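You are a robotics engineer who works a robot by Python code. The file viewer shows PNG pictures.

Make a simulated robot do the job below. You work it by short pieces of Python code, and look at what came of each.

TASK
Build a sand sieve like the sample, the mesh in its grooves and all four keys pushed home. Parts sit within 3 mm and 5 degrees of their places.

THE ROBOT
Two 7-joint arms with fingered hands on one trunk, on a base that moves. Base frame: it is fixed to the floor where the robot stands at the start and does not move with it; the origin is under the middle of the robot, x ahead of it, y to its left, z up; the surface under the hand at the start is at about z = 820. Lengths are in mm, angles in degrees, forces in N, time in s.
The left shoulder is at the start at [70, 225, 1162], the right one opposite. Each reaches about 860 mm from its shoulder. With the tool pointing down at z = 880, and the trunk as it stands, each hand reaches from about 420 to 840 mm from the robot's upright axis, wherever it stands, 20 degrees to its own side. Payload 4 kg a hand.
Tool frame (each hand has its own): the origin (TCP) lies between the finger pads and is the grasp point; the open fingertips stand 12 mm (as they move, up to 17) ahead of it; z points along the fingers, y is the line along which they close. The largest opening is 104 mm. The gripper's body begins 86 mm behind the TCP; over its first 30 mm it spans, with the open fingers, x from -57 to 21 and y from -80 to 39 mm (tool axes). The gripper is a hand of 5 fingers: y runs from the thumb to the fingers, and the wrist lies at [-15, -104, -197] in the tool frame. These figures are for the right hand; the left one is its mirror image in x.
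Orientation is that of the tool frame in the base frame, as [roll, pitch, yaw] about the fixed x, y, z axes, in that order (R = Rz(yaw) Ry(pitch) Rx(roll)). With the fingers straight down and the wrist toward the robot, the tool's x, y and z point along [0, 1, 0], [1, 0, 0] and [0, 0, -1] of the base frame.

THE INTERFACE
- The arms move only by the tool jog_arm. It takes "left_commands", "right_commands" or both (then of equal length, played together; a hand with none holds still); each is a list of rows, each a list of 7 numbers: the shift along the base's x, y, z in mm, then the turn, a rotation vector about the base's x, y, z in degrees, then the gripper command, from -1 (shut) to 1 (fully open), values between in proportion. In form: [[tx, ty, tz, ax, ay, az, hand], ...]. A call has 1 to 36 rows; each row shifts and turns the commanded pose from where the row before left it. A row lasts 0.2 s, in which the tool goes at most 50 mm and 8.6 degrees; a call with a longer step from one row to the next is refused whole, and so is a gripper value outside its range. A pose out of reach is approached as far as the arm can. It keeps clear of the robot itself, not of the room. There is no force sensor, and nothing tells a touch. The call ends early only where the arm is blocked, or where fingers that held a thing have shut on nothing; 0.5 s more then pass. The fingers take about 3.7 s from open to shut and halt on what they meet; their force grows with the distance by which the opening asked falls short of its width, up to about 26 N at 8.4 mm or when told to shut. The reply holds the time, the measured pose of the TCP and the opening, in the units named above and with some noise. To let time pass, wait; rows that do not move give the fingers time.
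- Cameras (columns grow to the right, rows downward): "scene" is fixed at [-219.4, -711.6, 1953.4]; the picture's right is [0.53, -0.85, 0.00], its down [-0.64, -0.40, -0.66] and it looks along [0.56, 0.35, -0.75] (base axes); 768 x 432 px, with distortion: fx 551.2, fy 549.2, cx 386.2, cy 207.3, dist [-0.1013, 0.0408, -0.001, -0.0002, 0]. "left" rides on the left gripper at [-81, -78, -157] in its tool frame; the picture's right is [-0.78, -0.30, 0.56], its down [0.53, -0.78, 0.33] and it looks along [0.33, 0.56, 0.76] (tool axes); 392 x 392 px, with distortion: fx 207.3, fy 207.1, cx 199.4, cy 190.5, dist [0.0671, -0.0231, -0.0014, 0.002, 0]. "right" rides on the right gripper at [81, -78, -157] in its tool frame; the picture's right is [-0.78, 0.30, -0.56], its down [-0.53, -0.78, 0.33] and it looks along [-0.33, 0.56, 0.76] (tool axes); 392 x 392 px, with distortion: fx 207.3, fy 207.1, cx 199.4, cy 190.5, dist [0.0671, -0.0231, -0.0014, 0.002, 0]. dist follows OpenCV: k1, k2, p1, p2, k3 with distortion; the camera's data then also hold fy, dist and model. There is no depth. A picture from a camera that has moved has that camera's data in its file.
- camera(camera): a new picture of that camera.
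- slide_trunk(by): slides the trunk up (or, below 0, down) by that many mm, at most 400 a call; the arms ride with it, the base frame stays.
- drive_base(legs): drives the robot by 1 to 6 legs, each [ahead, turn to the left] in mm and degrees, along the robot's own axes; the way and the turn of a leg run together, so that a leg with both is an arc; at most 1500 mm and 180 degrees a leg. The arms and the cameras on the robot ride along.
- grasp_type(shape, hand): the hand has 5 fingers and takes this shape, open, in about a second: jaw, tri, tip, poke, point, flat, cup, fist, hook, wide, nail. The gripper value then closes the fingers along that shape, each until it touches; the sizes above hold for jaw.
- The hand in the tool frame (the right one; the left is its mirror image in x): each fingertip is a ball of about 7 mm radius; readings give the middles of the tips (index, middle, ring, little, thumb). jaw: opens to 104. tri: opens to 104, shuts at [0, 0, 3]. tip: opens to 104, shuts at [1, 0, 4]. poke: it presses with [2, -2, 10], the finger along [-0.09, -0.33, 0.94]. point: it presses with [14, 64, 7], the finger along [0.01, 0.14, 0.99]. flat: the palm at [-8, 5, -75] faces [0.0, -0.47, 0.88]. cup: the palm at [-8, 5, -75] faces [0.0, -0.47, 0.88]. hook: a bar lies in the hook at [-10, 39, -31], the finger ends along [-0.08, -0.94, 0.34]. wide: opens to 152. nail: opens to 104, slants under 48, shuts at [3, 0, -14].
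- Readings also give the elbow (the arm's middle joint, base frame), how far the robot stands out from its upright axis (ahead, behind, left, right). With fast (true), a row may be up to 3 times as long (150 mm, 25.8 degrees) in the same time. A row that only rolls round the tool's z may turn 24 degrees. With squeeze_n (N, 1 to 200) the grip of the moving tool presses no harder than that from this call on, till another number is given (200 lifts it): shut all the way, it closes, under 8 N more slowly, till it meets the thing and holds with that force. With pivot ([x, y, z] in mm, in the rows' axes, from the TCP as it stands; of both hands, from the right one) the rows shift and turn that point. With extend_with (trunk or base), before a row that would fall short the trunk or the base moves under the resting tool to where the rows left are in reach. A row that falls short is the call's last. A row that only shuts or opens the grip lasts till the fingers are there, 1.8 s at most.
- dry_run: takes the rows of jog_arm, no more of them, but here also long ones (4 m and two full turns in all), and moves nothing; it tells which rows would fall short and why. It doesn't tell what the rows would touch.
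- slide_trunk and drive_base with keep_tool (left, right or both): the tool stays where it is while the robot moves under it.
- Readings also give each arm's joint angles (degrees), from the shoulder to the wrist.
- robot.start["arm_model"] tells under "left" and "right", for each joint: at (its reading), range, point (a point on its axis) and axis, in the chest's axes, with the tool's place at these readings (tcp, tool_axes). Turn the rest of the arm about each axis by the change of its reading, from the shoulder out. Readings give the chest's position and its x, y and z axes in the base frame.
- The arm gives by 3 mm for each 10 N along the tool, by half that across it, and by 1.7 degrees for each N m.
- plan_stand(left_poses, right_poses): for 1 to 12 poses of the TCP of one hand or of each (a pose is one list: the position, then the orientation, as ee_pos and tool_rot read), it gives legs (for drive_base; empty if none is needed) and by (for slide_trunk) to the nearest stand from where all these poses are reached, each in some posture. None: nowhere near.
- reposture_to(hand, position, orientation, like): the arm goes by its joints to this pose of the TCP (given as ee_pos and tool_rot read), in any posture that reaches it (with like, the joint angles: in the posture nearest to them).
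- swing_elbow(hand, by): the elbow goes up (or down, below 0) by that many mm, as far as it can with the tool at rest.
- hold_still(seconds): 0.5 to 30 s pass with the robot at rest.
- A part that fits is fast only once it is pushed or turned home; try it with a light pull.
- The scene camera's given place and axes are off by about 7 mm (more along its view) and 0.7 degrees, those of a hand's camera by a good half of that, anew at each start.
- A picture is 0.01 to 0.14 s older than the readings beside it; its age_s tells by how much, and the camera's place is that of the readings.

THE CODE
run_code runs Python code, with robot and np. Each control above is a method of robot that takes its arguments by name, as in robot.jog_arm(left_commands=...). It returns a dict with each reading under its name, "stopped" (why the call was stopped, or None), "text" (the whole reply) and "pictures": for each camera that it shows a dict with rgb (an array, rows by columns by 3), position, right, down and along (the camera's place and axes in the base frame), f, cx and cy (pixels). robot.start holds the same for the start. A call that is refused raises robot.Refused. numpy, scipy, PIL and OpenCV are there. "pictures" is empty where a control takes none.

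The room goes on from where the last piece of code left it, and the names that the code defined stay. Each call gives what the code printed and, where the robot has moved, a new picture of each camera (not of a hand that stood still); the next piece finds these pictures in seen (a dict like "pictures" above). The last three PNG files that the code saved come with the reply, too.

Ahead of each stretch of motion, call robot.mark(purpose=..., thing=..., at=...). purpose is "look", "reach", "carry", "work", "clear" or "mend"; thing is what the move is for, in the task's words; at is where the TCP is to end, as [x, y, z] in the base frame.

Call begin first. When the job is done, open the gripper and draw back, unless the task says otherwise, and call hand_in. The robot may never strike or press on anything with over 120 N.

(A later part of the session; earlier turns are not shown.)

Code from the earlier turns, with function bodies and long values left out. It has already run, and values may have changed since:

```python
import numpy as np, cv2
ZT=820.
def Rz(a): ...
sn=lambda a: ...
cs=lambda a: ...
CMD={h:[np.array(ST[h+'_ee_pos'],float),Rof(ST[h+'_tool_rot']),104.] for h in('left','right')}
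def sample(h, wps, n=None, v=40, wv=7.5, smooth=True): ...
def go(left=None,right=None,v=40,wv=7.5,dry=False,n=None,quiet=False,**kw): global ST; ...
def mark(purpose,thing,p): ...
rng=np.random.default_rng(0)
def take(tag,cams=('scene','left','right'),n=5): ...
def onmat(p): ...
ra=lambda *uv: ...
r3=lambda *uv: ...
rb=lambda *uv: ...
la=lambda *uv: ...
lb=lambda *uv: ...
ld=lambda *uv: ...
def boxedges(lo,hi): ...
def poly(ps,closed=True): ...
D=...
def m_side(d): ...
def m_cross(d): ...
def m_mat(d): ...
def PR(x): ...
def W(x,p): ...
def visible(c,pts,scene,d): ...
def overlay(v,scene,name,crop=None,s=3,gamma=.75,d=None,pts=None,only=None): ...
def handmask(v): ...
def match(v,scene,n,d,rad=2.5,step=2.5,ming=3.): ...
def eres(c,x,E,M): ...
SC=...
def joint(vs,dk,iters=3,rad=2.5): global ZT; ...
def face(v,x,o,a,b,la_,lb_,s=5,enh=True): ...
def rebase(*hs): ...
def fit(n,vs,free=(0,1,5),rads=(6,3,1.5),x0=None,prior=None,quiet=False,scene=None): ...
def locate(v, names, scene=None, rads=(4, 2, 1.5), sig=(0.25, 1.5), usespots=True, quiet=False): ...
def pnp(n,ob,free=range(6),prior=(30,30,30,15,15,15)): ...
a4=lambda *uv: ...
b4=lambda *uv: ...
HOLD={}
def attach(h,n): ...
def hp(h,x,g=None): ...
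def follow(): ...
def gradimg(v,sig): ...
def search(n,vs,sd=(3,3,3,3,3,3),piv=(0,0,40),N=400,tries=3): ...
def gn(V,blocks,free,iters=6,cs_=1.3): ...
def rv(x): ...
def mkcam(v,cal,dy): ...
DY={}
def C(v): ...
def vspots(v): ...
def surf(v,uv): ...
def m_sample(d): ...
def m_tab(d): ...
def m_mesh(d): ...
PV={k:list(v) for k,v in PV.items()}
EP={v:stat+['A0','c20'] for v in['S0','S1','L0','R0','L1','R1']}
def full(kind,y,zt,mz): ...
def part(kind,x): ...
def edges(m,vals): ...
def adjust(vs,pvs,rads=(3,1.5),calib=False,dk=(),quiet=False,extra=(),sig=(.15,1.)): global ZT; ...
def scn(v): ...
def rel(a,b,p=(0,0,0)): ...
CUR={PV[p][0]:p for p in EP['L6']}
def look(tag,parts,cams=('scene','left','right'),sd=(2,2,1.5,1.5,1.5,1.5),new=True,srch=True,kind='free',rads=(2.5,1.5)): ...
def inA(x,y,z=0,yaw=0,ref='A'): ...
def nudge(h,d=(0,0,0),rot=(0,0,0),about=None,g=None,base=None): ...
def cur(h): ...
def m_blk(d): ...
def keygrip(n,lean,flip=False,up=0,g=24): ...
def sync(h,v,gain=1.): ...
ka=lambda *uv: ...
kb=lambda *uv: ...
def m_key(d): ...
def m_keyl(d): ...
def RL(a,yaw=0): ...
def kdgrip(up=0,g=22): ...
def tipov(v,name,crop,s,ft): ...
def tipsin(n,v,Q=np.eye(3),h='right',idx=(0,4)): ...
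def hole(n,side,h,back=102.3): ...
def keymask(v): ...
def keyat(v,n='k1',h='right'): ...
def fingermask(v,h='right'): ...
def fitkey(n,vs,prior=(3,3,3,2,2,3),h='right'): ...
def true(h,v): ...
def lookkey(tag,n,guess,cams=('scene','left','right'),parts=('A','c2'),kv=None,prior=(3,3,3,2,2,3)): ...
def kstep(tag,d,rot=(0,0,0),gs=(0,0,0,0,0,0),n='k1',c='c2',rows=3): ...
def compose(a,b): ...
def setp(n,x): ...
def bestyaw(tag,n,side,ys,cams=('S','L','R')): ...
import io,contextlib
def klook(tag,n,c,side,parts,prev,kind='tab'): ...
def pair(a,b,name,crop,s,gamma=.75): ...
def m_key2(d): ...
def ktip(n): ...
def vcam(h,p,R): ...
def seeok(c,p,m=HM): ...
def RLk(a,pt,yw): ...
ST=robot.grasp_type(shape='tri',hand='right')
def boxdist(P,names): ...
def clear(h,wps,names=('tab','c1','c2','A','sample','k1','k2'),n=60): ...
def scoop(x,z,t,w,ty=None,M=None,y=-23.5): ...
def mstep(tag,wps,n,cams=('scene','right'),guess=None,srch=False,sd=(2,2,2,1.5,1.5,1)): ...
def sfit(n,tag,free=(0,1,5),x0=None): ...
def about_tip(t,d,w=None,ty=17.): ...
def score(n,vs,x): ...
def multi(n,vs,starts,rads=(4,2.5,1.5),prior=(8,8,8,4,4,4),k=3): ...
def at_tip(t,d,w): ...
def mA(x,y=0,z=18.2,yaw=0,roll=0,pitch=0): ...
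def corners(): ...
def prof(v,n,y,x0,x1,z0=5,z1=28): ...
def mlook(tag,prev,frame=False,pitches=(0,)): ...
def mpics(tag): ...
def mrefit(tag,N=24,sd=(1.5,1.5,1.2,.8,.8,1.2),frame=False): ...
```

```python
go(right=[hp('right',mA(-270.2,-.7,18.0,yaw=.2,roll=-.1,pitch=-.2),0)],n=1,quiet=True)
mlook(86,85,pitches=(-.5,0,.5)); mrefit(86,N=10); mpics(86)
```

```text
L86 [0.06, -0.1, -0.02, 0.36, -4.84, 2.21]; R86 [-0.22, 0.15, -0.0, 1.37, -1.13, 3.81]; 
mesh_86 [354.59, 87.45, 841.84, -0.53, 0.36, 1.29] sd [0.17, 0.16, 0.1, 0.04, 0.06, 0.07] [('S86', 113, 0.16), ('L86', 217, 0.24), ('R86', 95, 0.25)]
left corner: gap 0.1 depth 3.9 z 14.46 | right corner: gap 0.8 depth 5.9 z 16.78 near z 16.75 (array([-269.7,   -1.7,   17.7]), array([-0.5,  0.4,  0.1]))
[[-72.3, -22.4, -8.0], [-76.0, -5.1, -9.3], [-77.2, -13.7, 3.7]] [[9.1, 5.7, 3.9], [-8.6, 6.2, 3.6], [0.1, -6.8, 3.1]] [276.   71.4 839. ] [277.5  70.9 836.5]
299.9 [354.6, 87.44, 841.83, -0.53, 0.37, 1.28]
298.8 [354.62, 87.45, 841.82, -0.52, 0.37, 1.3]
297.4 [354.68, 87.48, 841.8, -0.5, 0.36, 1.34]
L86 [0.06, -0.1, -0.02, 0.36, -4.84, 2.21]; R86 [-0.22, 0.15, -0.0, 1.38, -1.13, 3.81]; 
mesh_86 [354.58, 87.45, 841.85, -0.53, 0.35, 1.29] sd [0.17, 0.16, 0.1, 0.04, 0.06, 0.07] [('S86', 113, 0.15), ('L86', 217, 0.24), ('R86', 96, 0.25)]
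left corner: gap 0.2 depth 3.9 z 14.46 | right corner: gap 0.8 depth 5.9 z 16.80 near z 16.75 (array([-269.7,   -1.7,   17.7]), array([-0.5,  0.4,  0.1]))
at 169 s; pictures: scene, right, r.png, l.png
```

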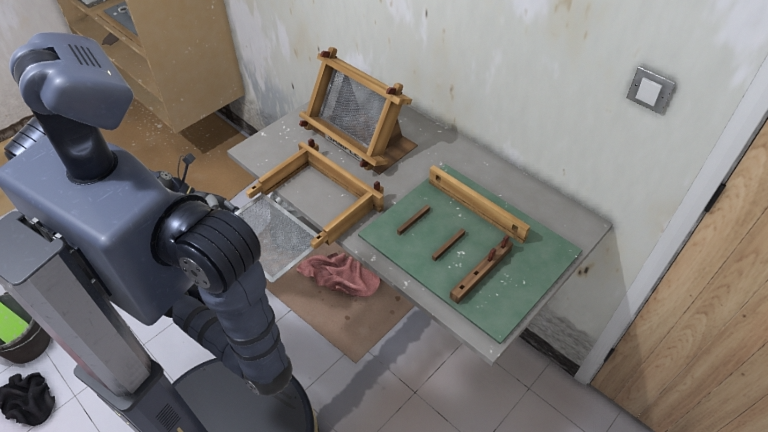

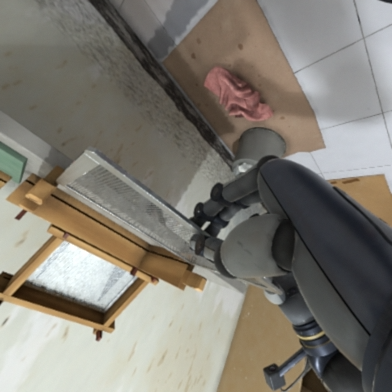

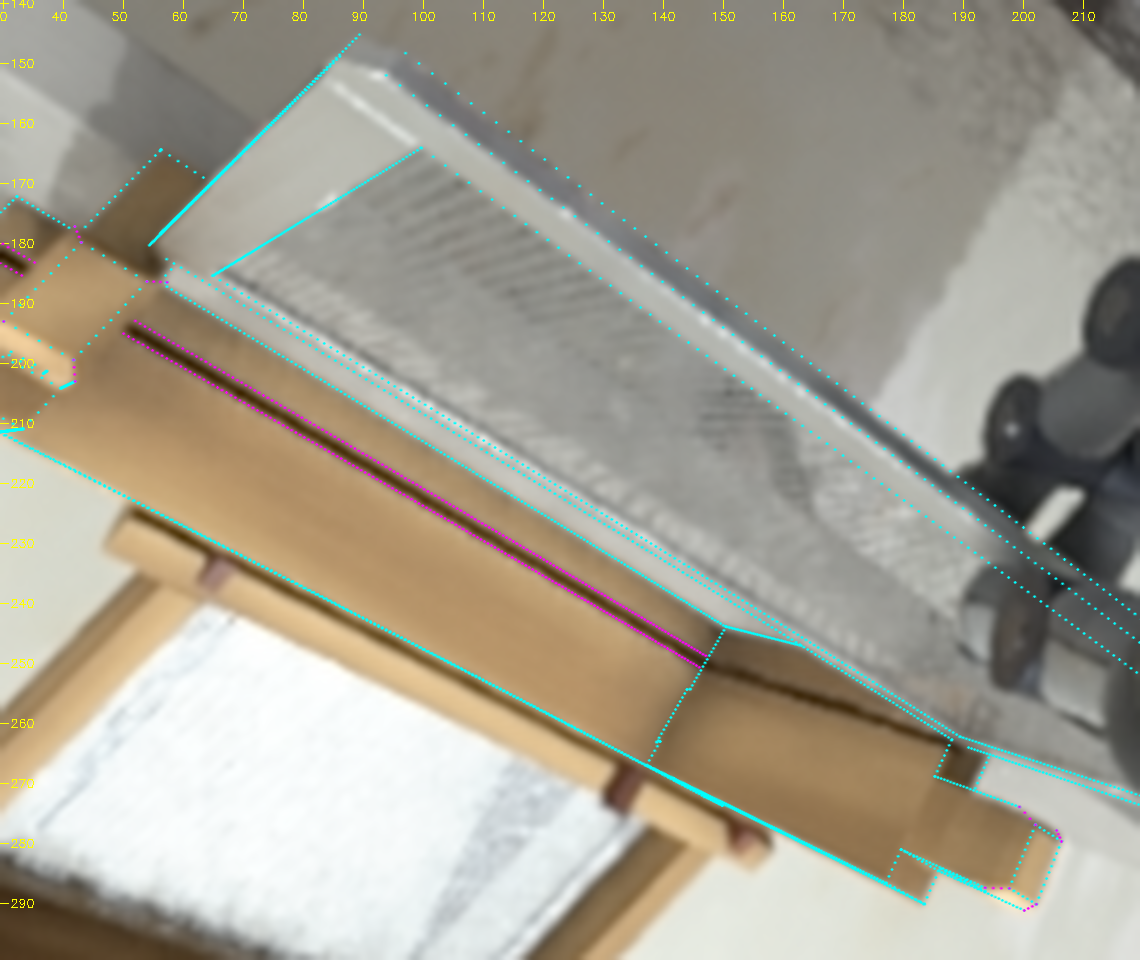

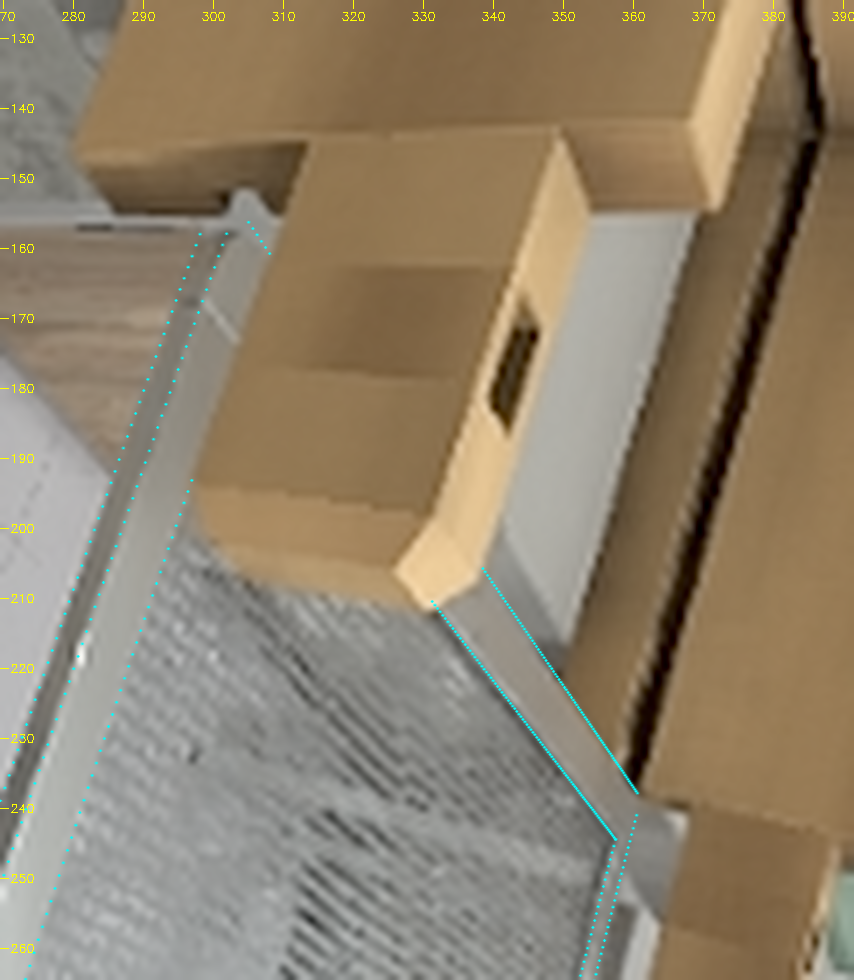

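```python
def mdel(du=0,dv=0,dzl=0,dzr=0,dyaw=0,dpitch=0):
    x=SC['mesh'].copy(); f=np.array([D['ma']/2,0,0]); lead=x[:3]+PR(x)@f+Rz(SC['A'][5])@[du,dv,(dzl+dzr)/2]
    x[3]+=np.degrees((dzl-dzr)/D['mb']); x[5]+=dyaw; x[4]+=dpitch; x[:3]=lead-PR(x)@f; return hp('right',x,0)
go(right=[mdel(-.2,.3,2.3,0)],n=1,quiet=True)
mlook(87,86,pitches=(-.5,0,.5)); mrefit(87,N=10); overlay('L87',SC,'l.png',crop=(270,125,392,265),s=7,only=['mesh'])
```

```text
L87 [0.03, -0.05, -0.06, 0.22, -4.81, 2.26]; R87 [-0.4, -0.11, -0.06, 0.96, -0.52, 2.27]; 
mesh_87 [353.96, 87.64, 843.19, -0.13, -0.08, 1.34] sd [0.17, 0.17, 0.1, 0.05, 0.06, 0.07] [('S87', 116, 0.21), ('L87', 202, 0.18), ('R87', 94, 0.19)]
left corner: gap 0.9 depth 4.2 z 17.38 | right corner: gap 1.3 depth 5.6 z 17.94 near z 17.40 (array([-270.3,   -1.5,   19.1]), array([-0.1, -0.1,  0.1]))
[[-72.0, -22.1, -8.2], [-75.7, -4.8, -9.4], [-76.9, -13.4, 3.6]] [[9.1, 5.7, 3.9], [-8.6, 6.2, 3.6], [0.1, -6.8, 3.1]] [275.7  71.9 839.5] [277.3  71.2 837.5]
295.8 [353.94, 87.64, 843.2, -0.13, -0.08, 1.33]
295.7 [353.94, 87.62, 843.19, -0.14, -0.08, 1.33]
295.5 [353.94, 87.62, 843.19, -0.13, -0.08, 1.33]
L87 [0.03, -0.05, -0.07, 0.21, -4.79, 2.26]; R87 [-0.4, -0.12, -0.07, 0.96, -0.52, 2.25]; 
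mesh_87 [353.92, 87.64, 843.19, -0.13, -0.09, 1.35] sd [0.17, 0.17, 0.1, 0.04, 0.06, 0.07] [('S87', 117, 0.2), ('L87', 202, 0.19), ('R87', 95, 0.18)]
left corner: gap 0.9 depth 4.2 z 17.38 | right corner: gap 1.3 depth 5.6 z 17.96 near z 17.39 (array([-270.4,   -1.5,   19.1]), array([-0.1, -0.1,  0.1]))
at 169 s; pictures: scene, right, l.png
```

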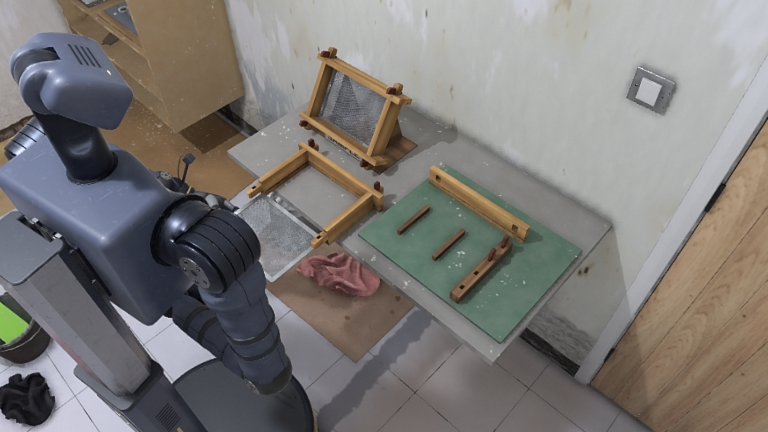

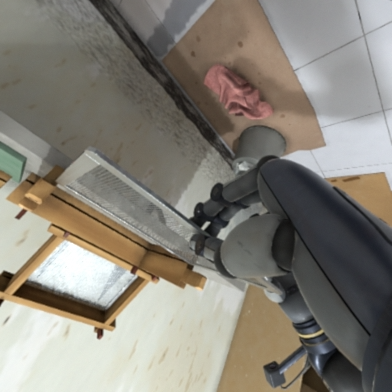

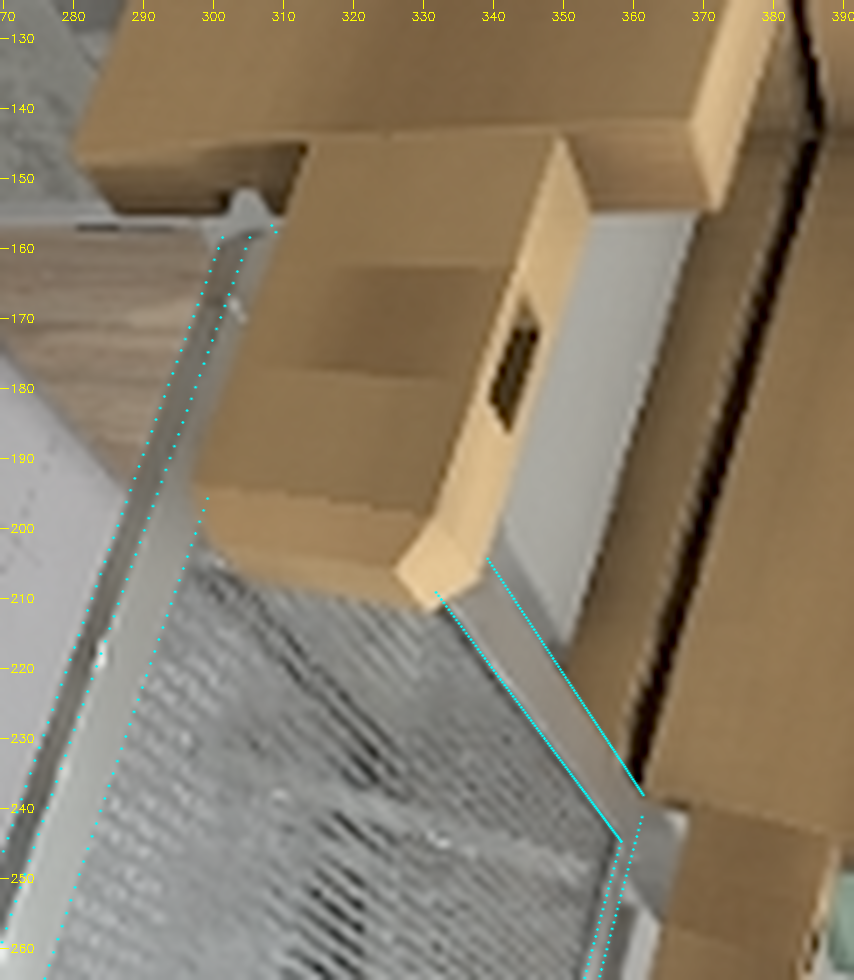

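```python
go(right=[mdel(1.7,.3,-.9,-.9)],n=1,quiet=True)
mlook(88,87,pitches=(-.5,0,.5)); mrefit(88,N=10); overlay('L88',SC,'l.png',crop=(270,125,392,265),s=7,only=['mesh'])
```

```text
L88 [0.05, -0.08, -0.02, 0.24, -4.96, 2.23]; R88 [-0.11, -0.01, 0.02, 1.38, 0.42, 1.71]; 
mesh_88 [355.0, 87.78, 842.56, 0.38, 0.28, 1.27] sd [0.17, 0.17, 0.1, 0.04, 0.06, 0.07] [('S88', 117, 0.2), ('L88', 202, 0.23), ('R88', 97, 0.23)]
left corner: gap -0.3 depth 4.2 z 17.29 | right corner: gap 0.4 depth 5.6 z 15.64 near z 17.35 (array([-269.3,   -1.4,   18.5]), array([0.4, 0.3, 0. ]))
[[-72.0, -22.3, -8.0], [-75.8, -5.0, -9.2], [-77.0, -13.7, 3.7]] [[9.1, 5.7, 3.9], [-8.6, 6.2, 3.6], [0.1, -6.8, 3.1]] [276.6  71.9 839.4] [279.   71.6 836.6]
295.7 [354.93, 87.73, 842.58, 0.36, 0.29, 1.22]
293.8 [354.98, 87.75, 842.57, 0.37, 0.29, 1.24]
293.7 [354.96, 87.75, 842.58, 0.36, 0.28, 1.25]
L88 [0.04, -0.07, -0.02, 0.23, -4.94, 2.24]; R88 [-0.11, -0.01, 0.02, 1.37, 0.42, 1.7]; 
mesh_88 [355.0, 87.78, 842.55, 0.38, 0.28, 1.28] sd [0.17, 0.17, 0.1, 0.04, 0.06, 0.07] [('S88', 117, 0.2), ('L88', 205, 0.23), ('R88', 97, 0.22)]
left corner: gap -0.3 depth 4.2 z 17.30 | right corner: gap 0.4 depth 5.6 z 15.62 near z 17.33 (array([-269.3,   -1.4,   18.4]), array([0.4, 0.3, 0.1]))
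at 170 s; pictures: scene, l.png
```

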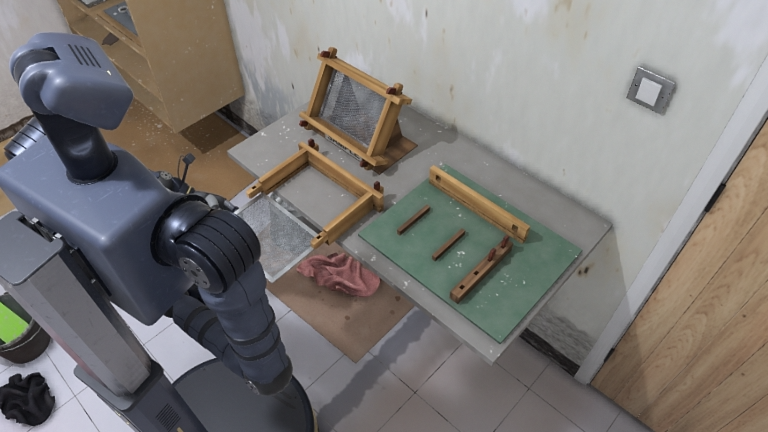

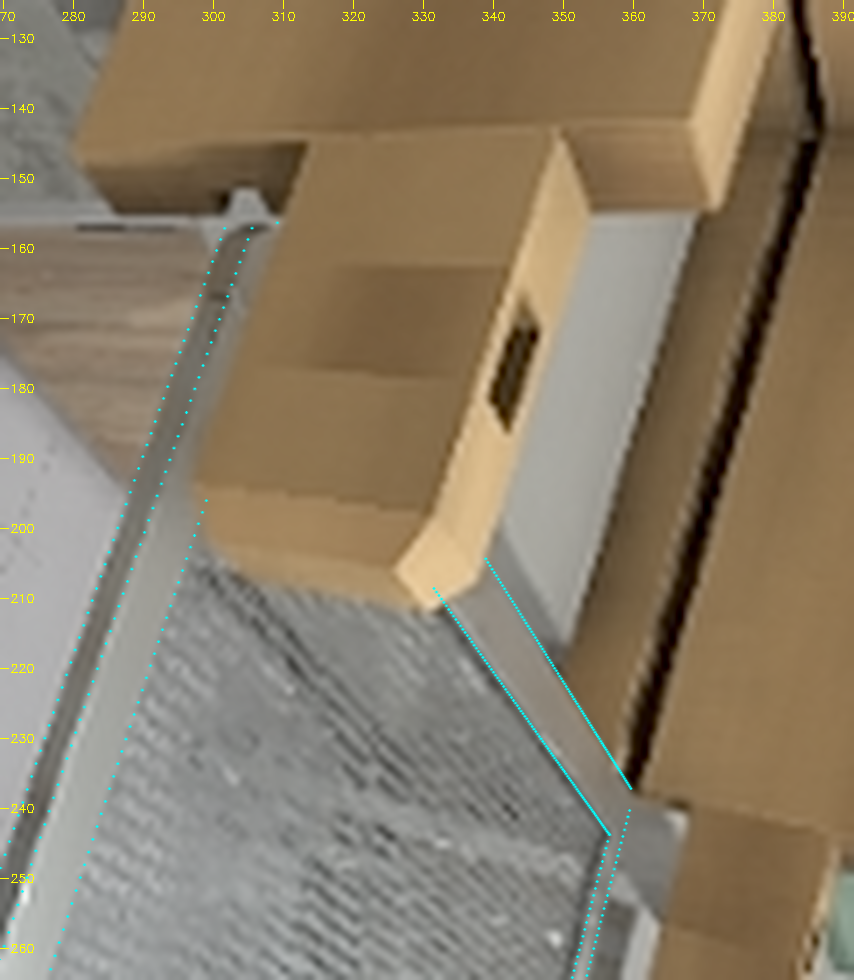

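```python
go(right=[mdel(.3,.1,-.4,1.0),mdel(2.2,.2,-.4,1.0)],n=2,quiet=True) if False else None
w1,w2=mdel(.3,.1,-.4,1.0),mdel(2.4,.2,-.4,1.0)
def gow(h,wps,**kw):
    global ST
    rows=[]
    for w in wps:
        r,c=sample(h,[w],1,40,7.5); rows+=r; CMD[h]=c
    ST=robot.jog_arm(**{h+'_commands':rows},**kw)
    if ST['stopped'] or 'short' in ST['text']: print(ST['text'])
gow('right',[w1,w2])
mlook(89,88,frame=True,pitches=(-.5,0,.5)); mrefit(89,N=10,frame=True); overlay('L89',SC,'l.png',crop=(270,125,392,265),s=7,only=['mesh'])
```

```text
L89 [-0.26, -0.22, -0.1, 0.51, 0.01, 1.38]; R89 [-0.09, -0.1, 0.03, 0.2, 0.18, 3.76]; 
mesh_89 [357.27, 89.33, 842.51, 0.08, -0.24, 1.7] sd [0.21, 0.23, 0.13, 0.05, 0.07, 0.09] [('S89', 108, 0.15), ('L89', 145, 0.3), ('R89', 98, 0.22)]
A_89 [624.02, 94.86, 824.11, 0.0, 0.0, 1.22] sd [0.19, 0.25, 0.12] [('S89', 112, 0.11), ('R89', 47, 0.05)]
c1_89 [527.35, 222.34, 824.11, 0.0, 0.0, 180.38] sd [0.33, 0.23, 0.18] [('S89', 67, 0.21), ('L89', 76, 0.3), ('R89', 20, 0.21)]
c2_89 [534.96, -36.1, 824.11, 0.0, 0.0, 1.37] sd [0.54, 0.21, 0.15] [('S89', 72, 0.09), ('L89', 38, 0.18), ('R89', 30, 0.13)]
left corner: gap -2.1 depth 3.8 z 17.42 | right corner: gap -2.0 depth 3.5 z 17.06 near z 16.47 (array([-266.8,    0.1,   18.4]), array([ 0.1, -0.2,  0.5]))
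[[-72.7, -22.3, -8.7], [-76.0, -4.9, -9.3], [-77.2, -13.5, 3.8]] [[9.1, 6.3, 3.5], [-8.6, 6.2, 3.6], [0.1, -6.8, 3.1]] [278.8  73.  838.7] [281.4  71.8 837. ]
242.3 [357.99, 93.13, 841.84, -0.22, -0.18, 1.43]
231.7 [357.59, 94.43, 842.14, -0.04, -0.21, 1.63]
227.0 [357.43, 89.3, 842.38, -0.02, -0.25, 1.57]
L89 [-0.23, -0.17, -0.1, 0.92, -1.68, 1.32]; R89 [-0.12, -0.18, 0.19, 0.63, -1.09, 3.13]; 
mesh_89 [357.69, 91.43, 841.76, -0.21, -0.36, 1.64] sd [0.21, 0.25, 0.13, 0.06, 0.07, 0.09] [('S89', 109, 0.27), ('L89', 214, 0.27), ('R89', 80, 0.24)]
A_89 [624.0, 94.57, 824.11, 0.0, 0.0, 1.23] sd [0.19, 0.25, 0.12] [('S89', 112, 0.12), ('R89', 48, 0.08)]
c1_89 [527.45, 222.13, 824.11, 0.0, 0.0, 180.64] sd [0.33, 0.24, 0.19] [('S89', 67, 0.26), ('L89', 57, 0.36), ('R89', 21, 0.16)]
c2_89 [532.4, -36.33, 824.11, 0.0, 0.0, 1.65] sd [0.55, 0.2, 0.15] [('S89', 76, 0.13), ('L89', 39, 0.17), ('R89', 29, 0.16)]
left corner: gap -2.5 depth 6.4 z 16.21 | right corner: gap -5.0 depth 0.9 z 17.14 near z 15.53 (array([-266.3,    2.6,   17.6]), array([-0.2, -0.4,  0.4]))
at 171 s; pictures: scene, l.png
```

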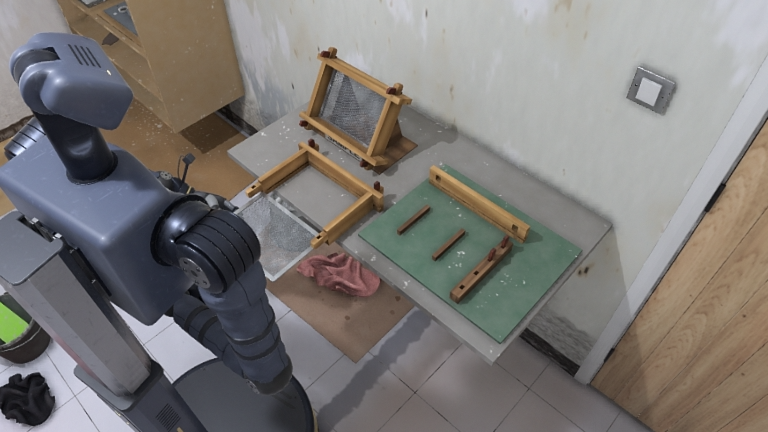

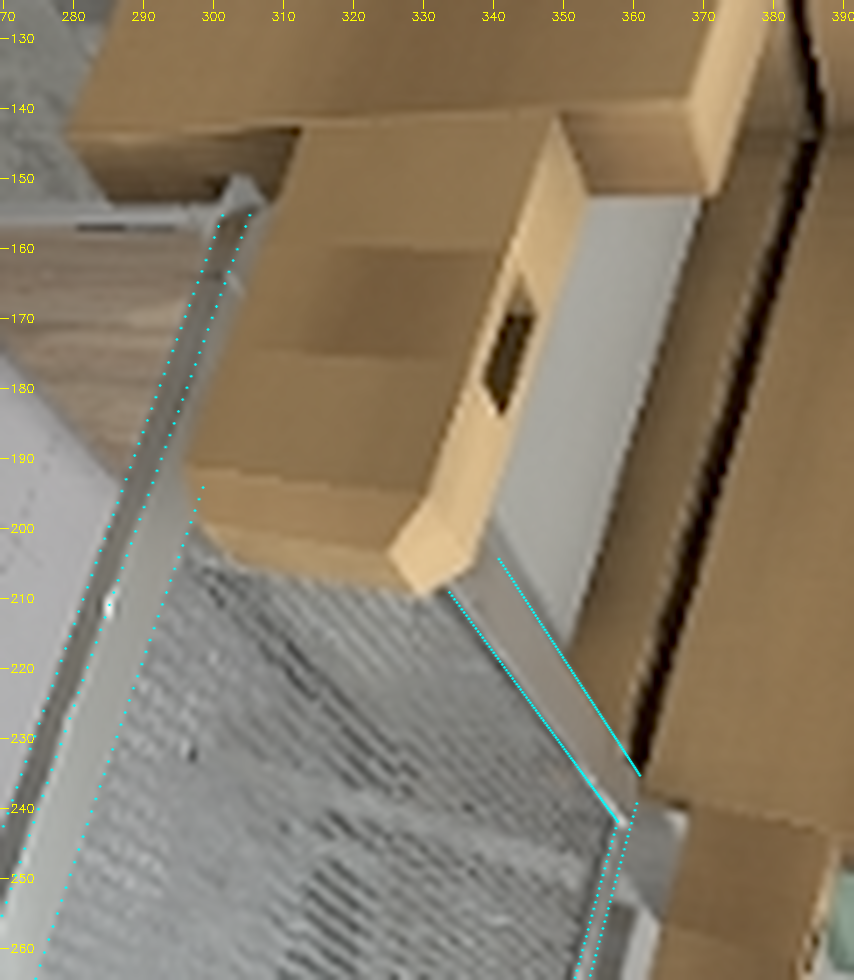

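```python
DYL=DY['L88'].copy()
def joint(tag,parts=('mesh','A','c1','c2'),rads=(2.5,1.5,1.2),quiet=False):
    vs=['S%d'%tag,'L%d'%tag,'R%d'%tag]
    for n in parts:
        p=n+'_%d'%tag; PV[p]=[n,'tab' if n in('A','c1','c2') else 'free',SC[n].copy()]; CUR[n]=p
    for v in vs: EP[v]=list(CUR.values())
    ex=[(['dyL%d'%tag],lambda y:(y-DYL)/np.r_[[.04]*3,[.2]*3],False)]
    def piv(a,c,s):
        q=np.array(c[:2])-s*93*np.array([cs(c[2]),sn(c[2])])-a[:2]; q=np.array([q@[cs(a[2]),sn(a[2])],q@[-sn(a[2]),cs(a[2])]]); return (q-[-.4,s*128.2])/.3
    ex+=[(['p'+CUR['A'],'p'+CUR['c1']],lambda a,c:piv(a,c,1),False),(['p'+CUR['A'],'p'+CUR['c2']],lambda a,c:piv(a,c,-1),False)]
    adjust(vs,[CUR[n] for n in parts],rads,extra=ex,quiet=quiet); SC.update(scn(vs[0]))
    for n,c,s in (('k1','c2',1),('k2','c1',-1)): PV[n+'_%d'%tag]=[n,'free',hole(c,s,0,102)]; CUR[n]=n+'_%d'%tag; SC[n]=hole(c,s,0,102)
    for h,(n,_,_) in list(HOLD.items()): attach(h,n)
setp('A',[624.2,94.97,ZT,0,0,1.23]); setp('c2',[534.14,-36.17,ZT,0,0,1.35]); DY['L89']=DYL.copy(); DY['R89']=DY['R88'].copy()
setp('mesh',[357.2,88,842.5,0.1,0,1.4])
x=bestyaw(89,'c1',1,np.arange(-2,.3,.2),cams=('S','L')); x[0]-=.7; setp('c1',x)
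joint(89); corners(); print(rel('A','c1')[1],rel('A','c2')[1])
overlay('L89',SC,'l.png',crop=(270,125,392,265),s=7,only=['mesh','c1']); pair('L88','L89','l2.png',(290,138,322,175),20,.6);  pair('L88','L89','l3.png',(345,220,377,257),20,.6)
```

```text
[(77, -2.0), (83, -1.8), (89, -1.6), (98, -1.4000000000000001), (121, -1.2000000000000002), (165, -1.0000000000000002), (189, -0.8000000000000003), (174, -0.6000000000000003), (135, -0.40000000000000036), (101, -0.2000000000000004), (81, -4.440892098500626e-16), (70, 0.1999999999999993)]
L89 [0.03, -0.08, -0.03, 0.28, -4.77, 2.2]; R89 [-0.08, -0.14, 0.05, 0.47, 0.03, 3.45]; 
mesh_89 [357.24, 89.21, 842.36, 0.13, -0.25, 1.73] sd [0.16, 0.19, 0.09, 0.04, 0.06, 0.06] [('S89', 111, 0.17), ('L89', 206, 0.25), ('R89', 96, 0.22)]
A_89 [624.11, 94.84, 824.11, 0.0, 0.0, 1.25] sd [0.16, 0.2, 0.09] [('S89', 113, 0.11), ('R89', 47, 0.06)]
c1_89 [527.99, 222.49, 824.11, 0.0, 0.0, 180.43] sd [0.17, 0.16, 0.09] [('S89', 66, 0.18), ('L89', 162, 0.1), ('R89', 20, 0.21)]
c2_89 [533.67, -35.98, 824.11, 0.0, 0.0, 1.53] sd [0.32, 0.16, 0.1] [('S89', 75, 0.08), ('L89', 42, 0.11), ('R89', 29, 0.18)]
left corner: gap -1.3 depth 3.6 z 17.38 | right corner: gap -3.4 depth 3.4 z 16.83 near z 16.31 (array([-266.9,    0.2,   18.3]), array([ 0.1, -0.3,  0.5]))
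[  0.    0.  179.2] [0.  0.  0.3]
at 171 s; pictures: l.png, l2.png, l3.png
```

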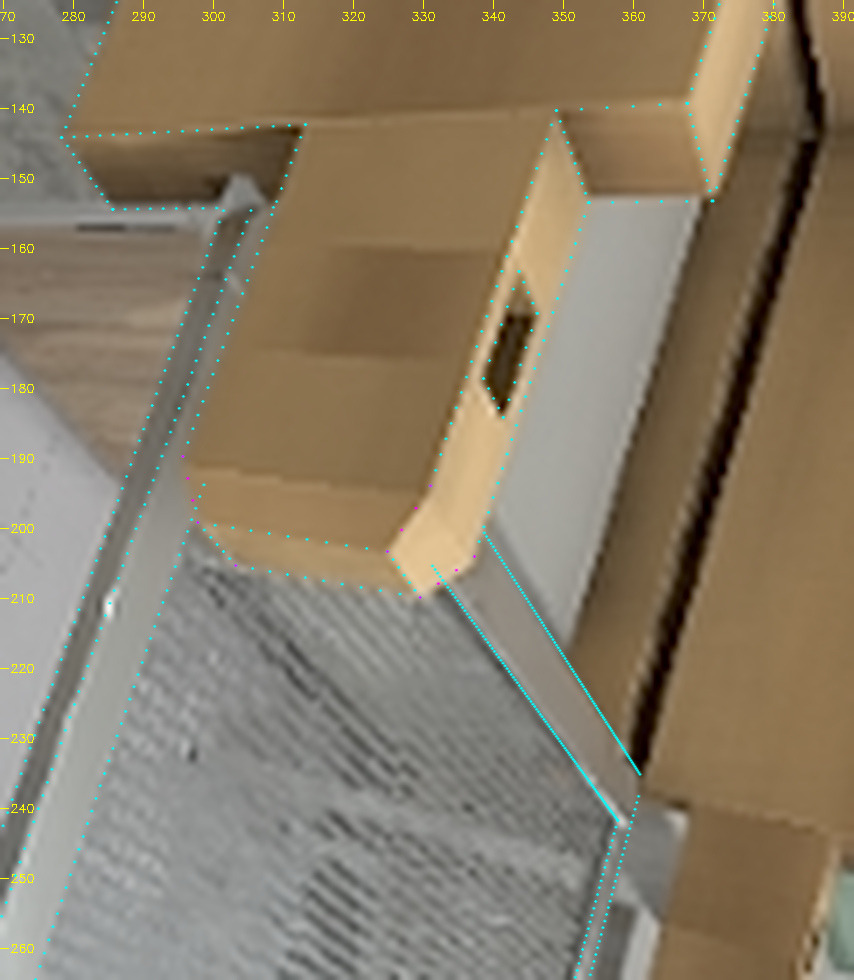

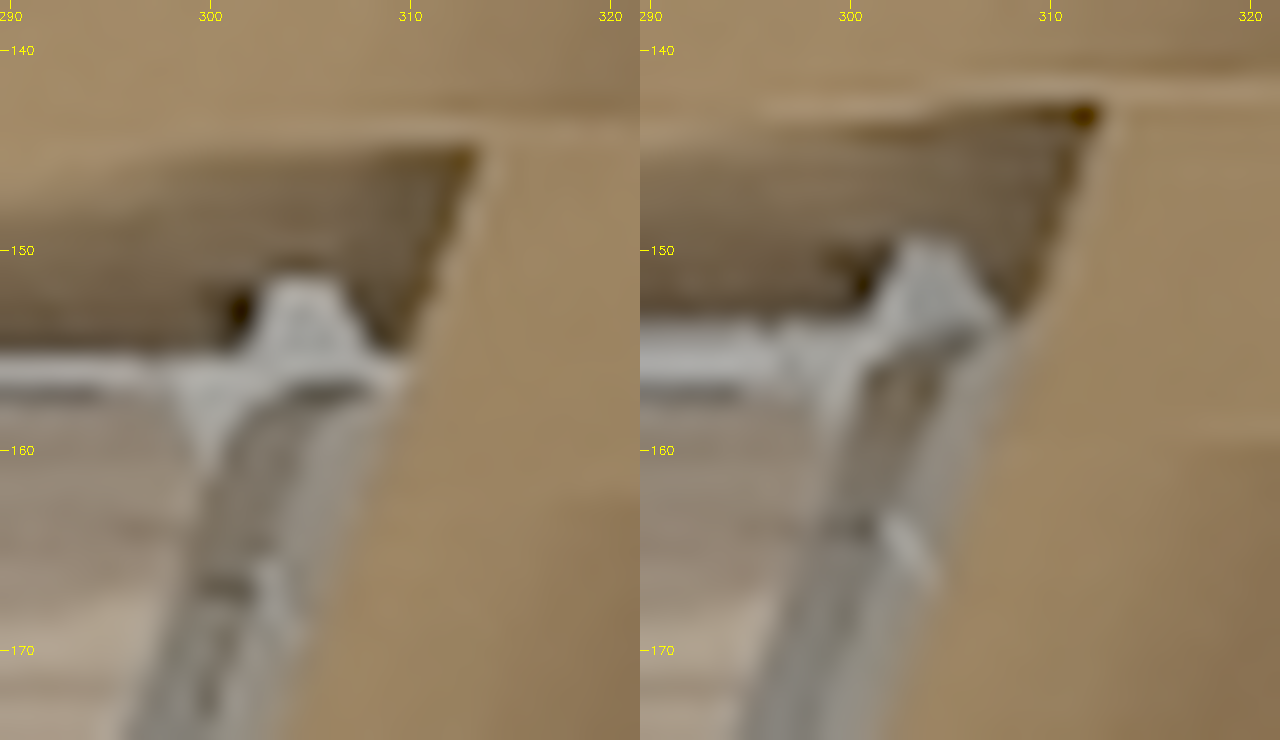

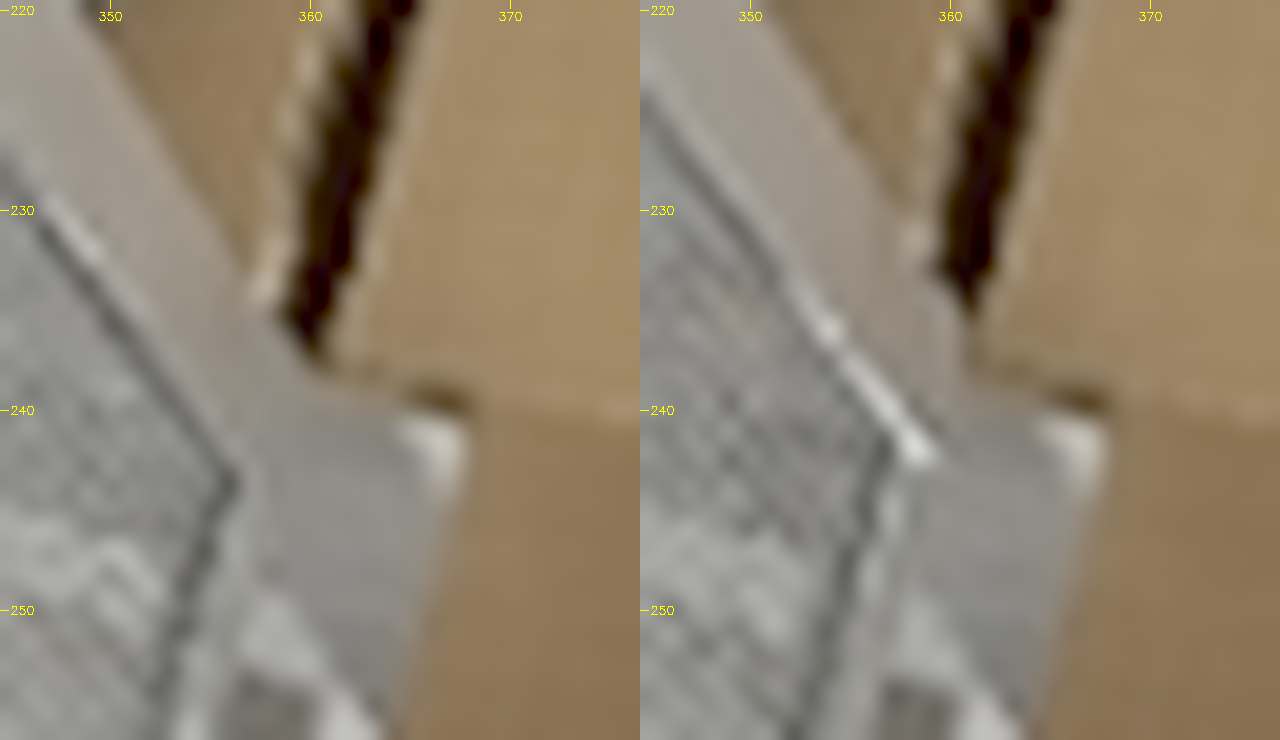

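```python
def mlook2(tag,prev,N=8):
    take(tag); follow(); DY['L%d'%tag]=DYL.copy(); DY['R%d'%tag]=DY['R%d'%prev].copy(); vs=['S%d'%tag,'L%d'%tag,'R%d'%tag]
    PV['mesh_%d'%tag]=['mesh','free',SC['mesh'].copy()]; CUR['mesh']='mesh_%d'%tag
    with contextlib.redirect_stdout(io.StringIO()):
        for v in vs: EP[v]=[p for n,p in CUR.items() if n!='mesh']
        adjust(vs[2:],[],(2,1.5))
        x0=SC['mesh'].copy(); g=np.array([-76,-14,-1.5]); st=[x0]
        for i in range(N):
            y=rng.normal(0,(1.2,1.2,.8,.5,.5,.7)); x=x0+np.r_[0,0,0,y[3:]]; x[:3]=x0[:3]+PR(x0)@g+y[:3]-PR(x)@g; st.append(x)
        multi('mesh',vs,st,rads=(2.5,1.5,1.2))
    joint(tag); corners(); print('yaws',rel('A','c1')[1][2].round(2),rel('A','c2')[1][2].round(2),np.array(ST['right_fingertips'])[[0,1,4]].tolist(),true('right','R%d'%tag)[0].round(2),cur('right')[0].round(2))
go(right=[mdel(-.4,0,-1.1,0,dyaw=.2)],n=1,quiet=True)
mlook2(90,89); pair('L89','L90','l2.png',(290,138,322,175),20,.6)
```

```text
L90 [0.03, -0.07, -0.02, 0.29, -4.73, 2.15]; R90 [-0.11, -0.16, -0.2, 0.03, -0.31, 3.11]; 
mesh_90 [358.05, 88.88, 842.39, -0.06, 0.07, 1.67] sd [0.16, 0.19, 0.09, 0.04, 0.05, 0.06] [('S90', 114, 0.2), ('L90', 201, 0.21), ('R90', 98, 0.21)]
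A_90 [624.14, 94.82, 824.11, 0.0, 0.0, 1.24] sd [0.16, 0.19, 0.09] [('S90', 113, 0.11), ('R90', 48, 0.11)]
c1_90 [528.07, 223.05, 824.11, 0.0, 0.0, 180.05] sd [0.17, 0.16, 0.09] [('S90', 67, 0.17), ('L90', 163, 0.1), ('R90', 21, 0.2)]
c2_90 [533.67, -35.99, 824.11, 0.0, 0.0, 1.51] sd [0.31, 0.16, 0.1] [('S90', 77, 0.08), ('L90', 43, 0.13), ('R90', 27, 0.2)]
left corner: gap -2.2 depth 2.1 z 16.50 | right corner: gap -4.1 depth 3.9 z 16.75 near z 16.84 (array([-266.2,   -0.2,   18.3]), array([-0.1,  0.1,  0.4]))
yaws 178.81 0.27 [[8.6, 6.2, 4.3], [-8.6, 6.2, 3.6], [0.1, -6.8, 3.1]] [279.4  72.5 839.1] [281.1  71.2 836.5]
at 171 s; pictures: scene, l2.png
```

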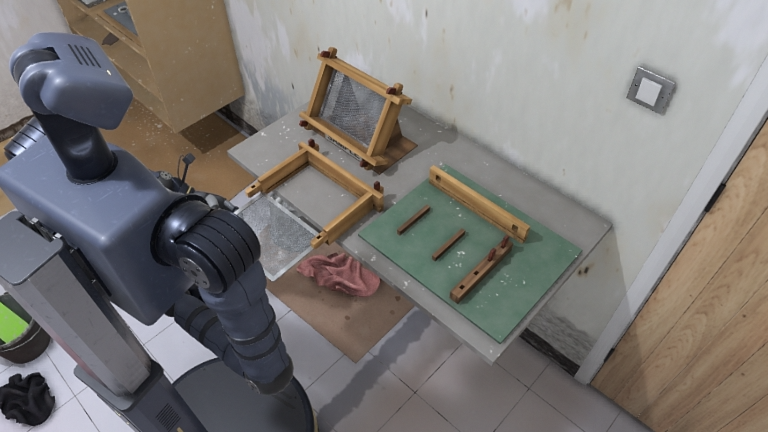

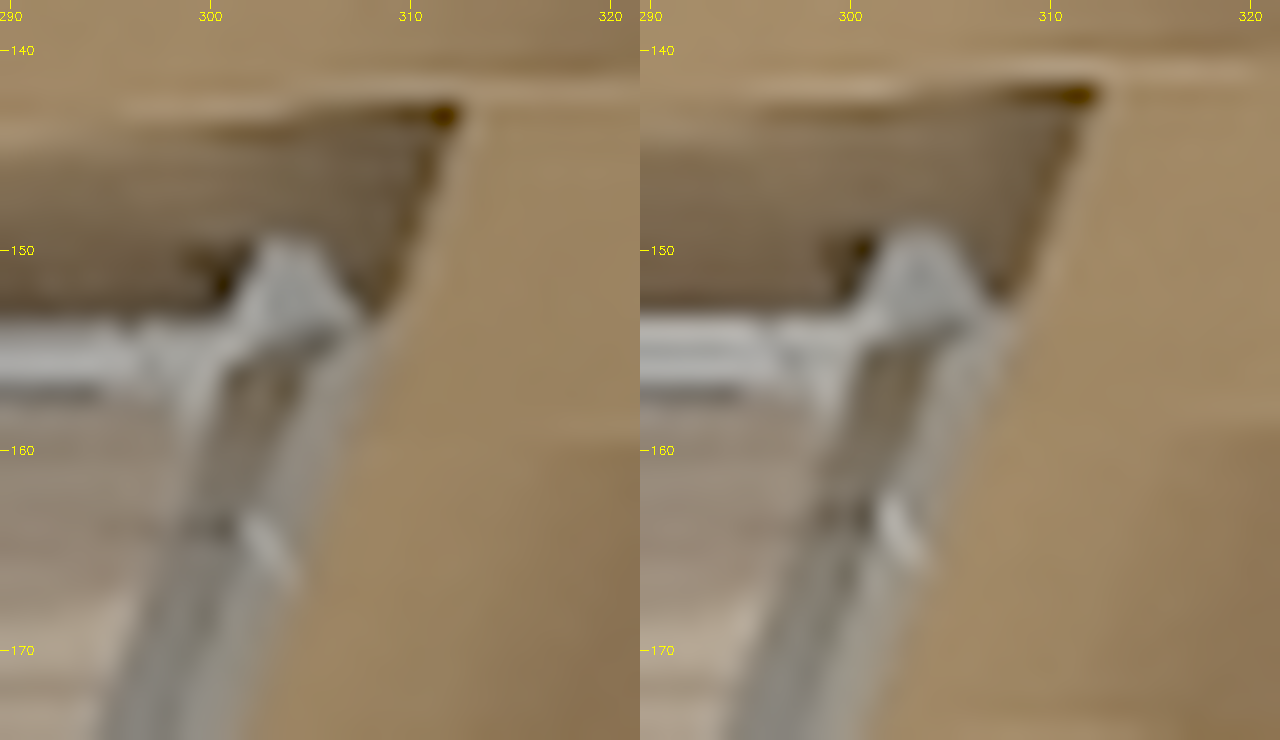

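```python
go(right=[mdel(2,.6,0,0)],n=1,quiet=True)
mlook2(91,90); pair('L90','L91','l2.png',(290,138,322,175),20,.6)
```

```text
L91 [0.04, -0.08, -0.03, 0.26, -4.77, 2.2]; R91 [-0.02, -0.11, -0.04, 0.26, -0.01, 2.5]; 
mesh_91 [359.62, 90.32, 842.34, -0.04, -0.03, 1.89] sd [0.16, 0.19, 0.09, 0.04, 0.06, 0.06] [('S91', 104, 0.17), ('L91', 206, 0.24), ('R91', 99, 0.22)]
A_91 [624.09, 94.88, 824.11, 0.0, 0.0, 1.22] sd [0.16, 0.2, 0.09] [('S91', 113, 0.11), ('R91', 46, 0.11)]
c1_91 [528.03, 223.11, 824.11, 0.0, 0.0, 180.02] sd [0.17, 0.16, 0.09] [('S91', 66, 0.16), ('L91', 162, 0.08), ('R91', 20, 0.18)]
c2_91 [533.52, -36.01, 824.11, 0.0, 0.0, 1.61] sd [0.31, 0.16, 0.09] [('S91', 77, 0.09), ('L91', 42, 0.11), ('R91', 29, 0.24)]
left corner: gap -3.4 depth 3.8 z 16.64 | right corner: gap -6.3 depth 2.0 z 16.82 near z 16.63 (array([-264.5,    1.1,   18.2]), array([-0. , -0. ,  0.7]))
yaws 178.81 0.39 [[8.6, 6.2, 4.3], [-8.6, 6.2, 3.6], [0.1, -6.8, 3.1]] [280.9  73.5 838.9] [283.1  71.8 836.5]
at 172 s; pictures: scene, l2.png
```

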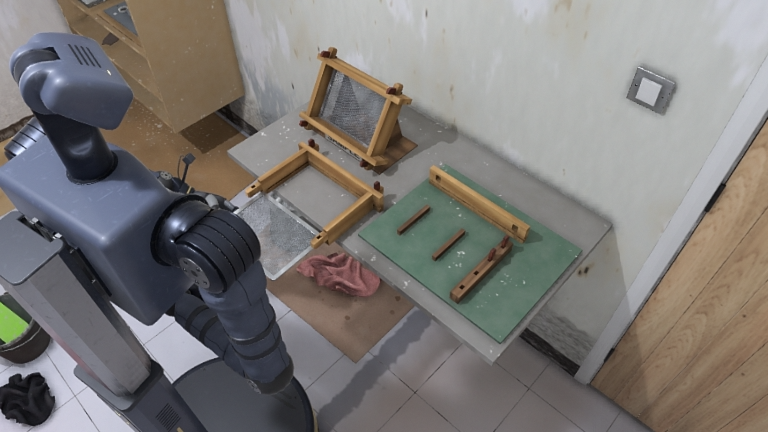

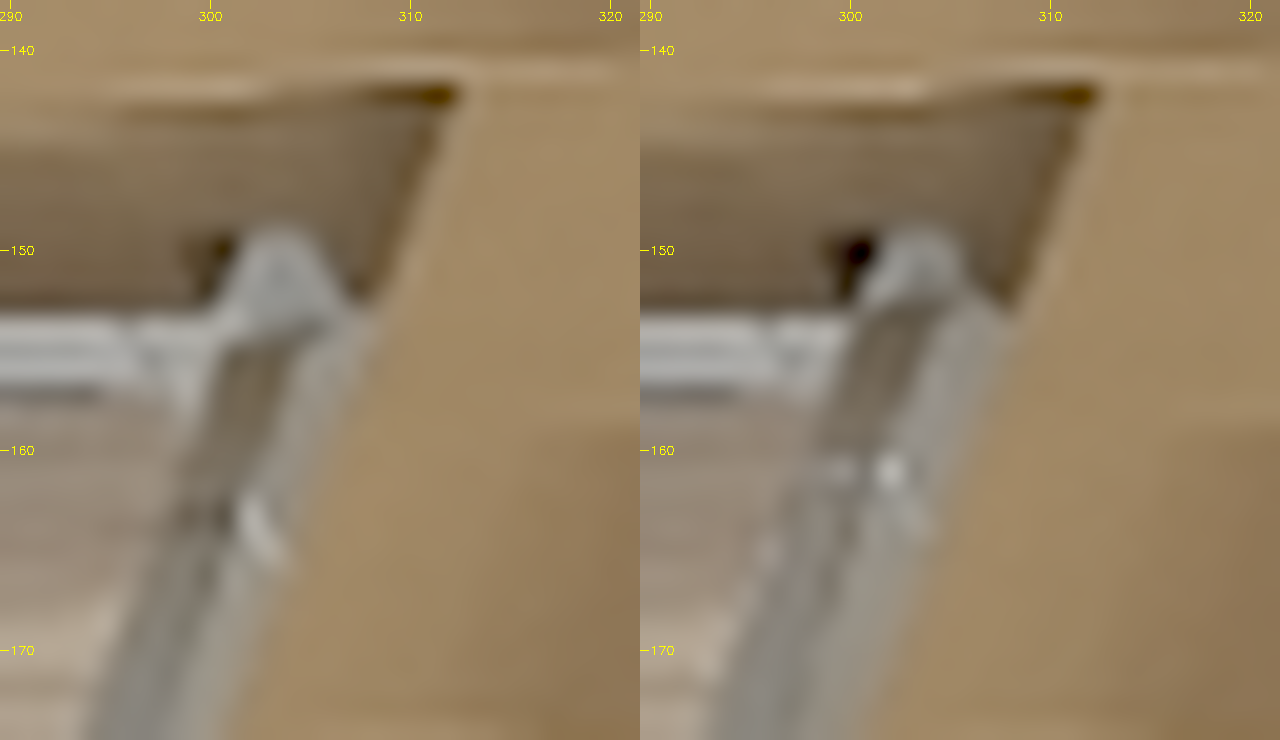

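```python
go(right=[hp('right',mA(-259,.9,18.2,yaw=.2),0),hp('right',mA(-235,1.1,18.2,yaw=0),0)],v=6,quiet=True)
mlook2(92,91); mpics(92)
```

```text
L92 [0.05, -0.07, -0.03, 0.44, -4.75, 2.21]; R92 [-0.04, -0.09, -0.04, 1.66, -0.33, 2.72]; 
mesh_92 [390.02, 90.12, 842.19, -0.2, 0.31, 0.8] sd [0.15, 0.19, 0.09, 0.04, 0.06, 0.07] [('S92', 104, 0.14), ('L92', 179, 0.18), ('R92', 98, 0.18)]
A_92 [624.19, 94.83, 824.11, 0.0, 0.0, 1.22] sd [0.16, 0.18, 0.09] [('S92', 113, 0.1), ('R92', 43, 0.2)]
c1_92 [528.16, 223.1, 824.11, 0.0, 0.0, 180.05] sd [0.17, 0.16, 0.09] [('S92', 64, 0.16), ('L92', 161, 0.09), ('R92', 20, 0.28)]
c2_92 [533.66, -36.01, 824.11, 0.0, 0.0, 1.58] sd [0.32, 0.16, 0.1] [('S92', 75, 0.09), ('L92', 33, 0.12), ('R92', 40, 0.19)]
left corner: gap -36.0 depth 1.9 z 15.61 | right corner: gap -34.1 depth 4.8 z 16.48 near z 17.02 (array([-234.2,    0.3,   18.1]), array([-0.2,  0.3, -0.4]))
yaws 178.84 0.37 [[8.6, 6.2, 4.3], [-8.6, 6.2, 3.6], [0.1, -6.8, 3.1]] [311.4  74.3 839.1] [312.4  73.4 836.5]
at 173 s; pictures: scene, right, r.png, l.png
```

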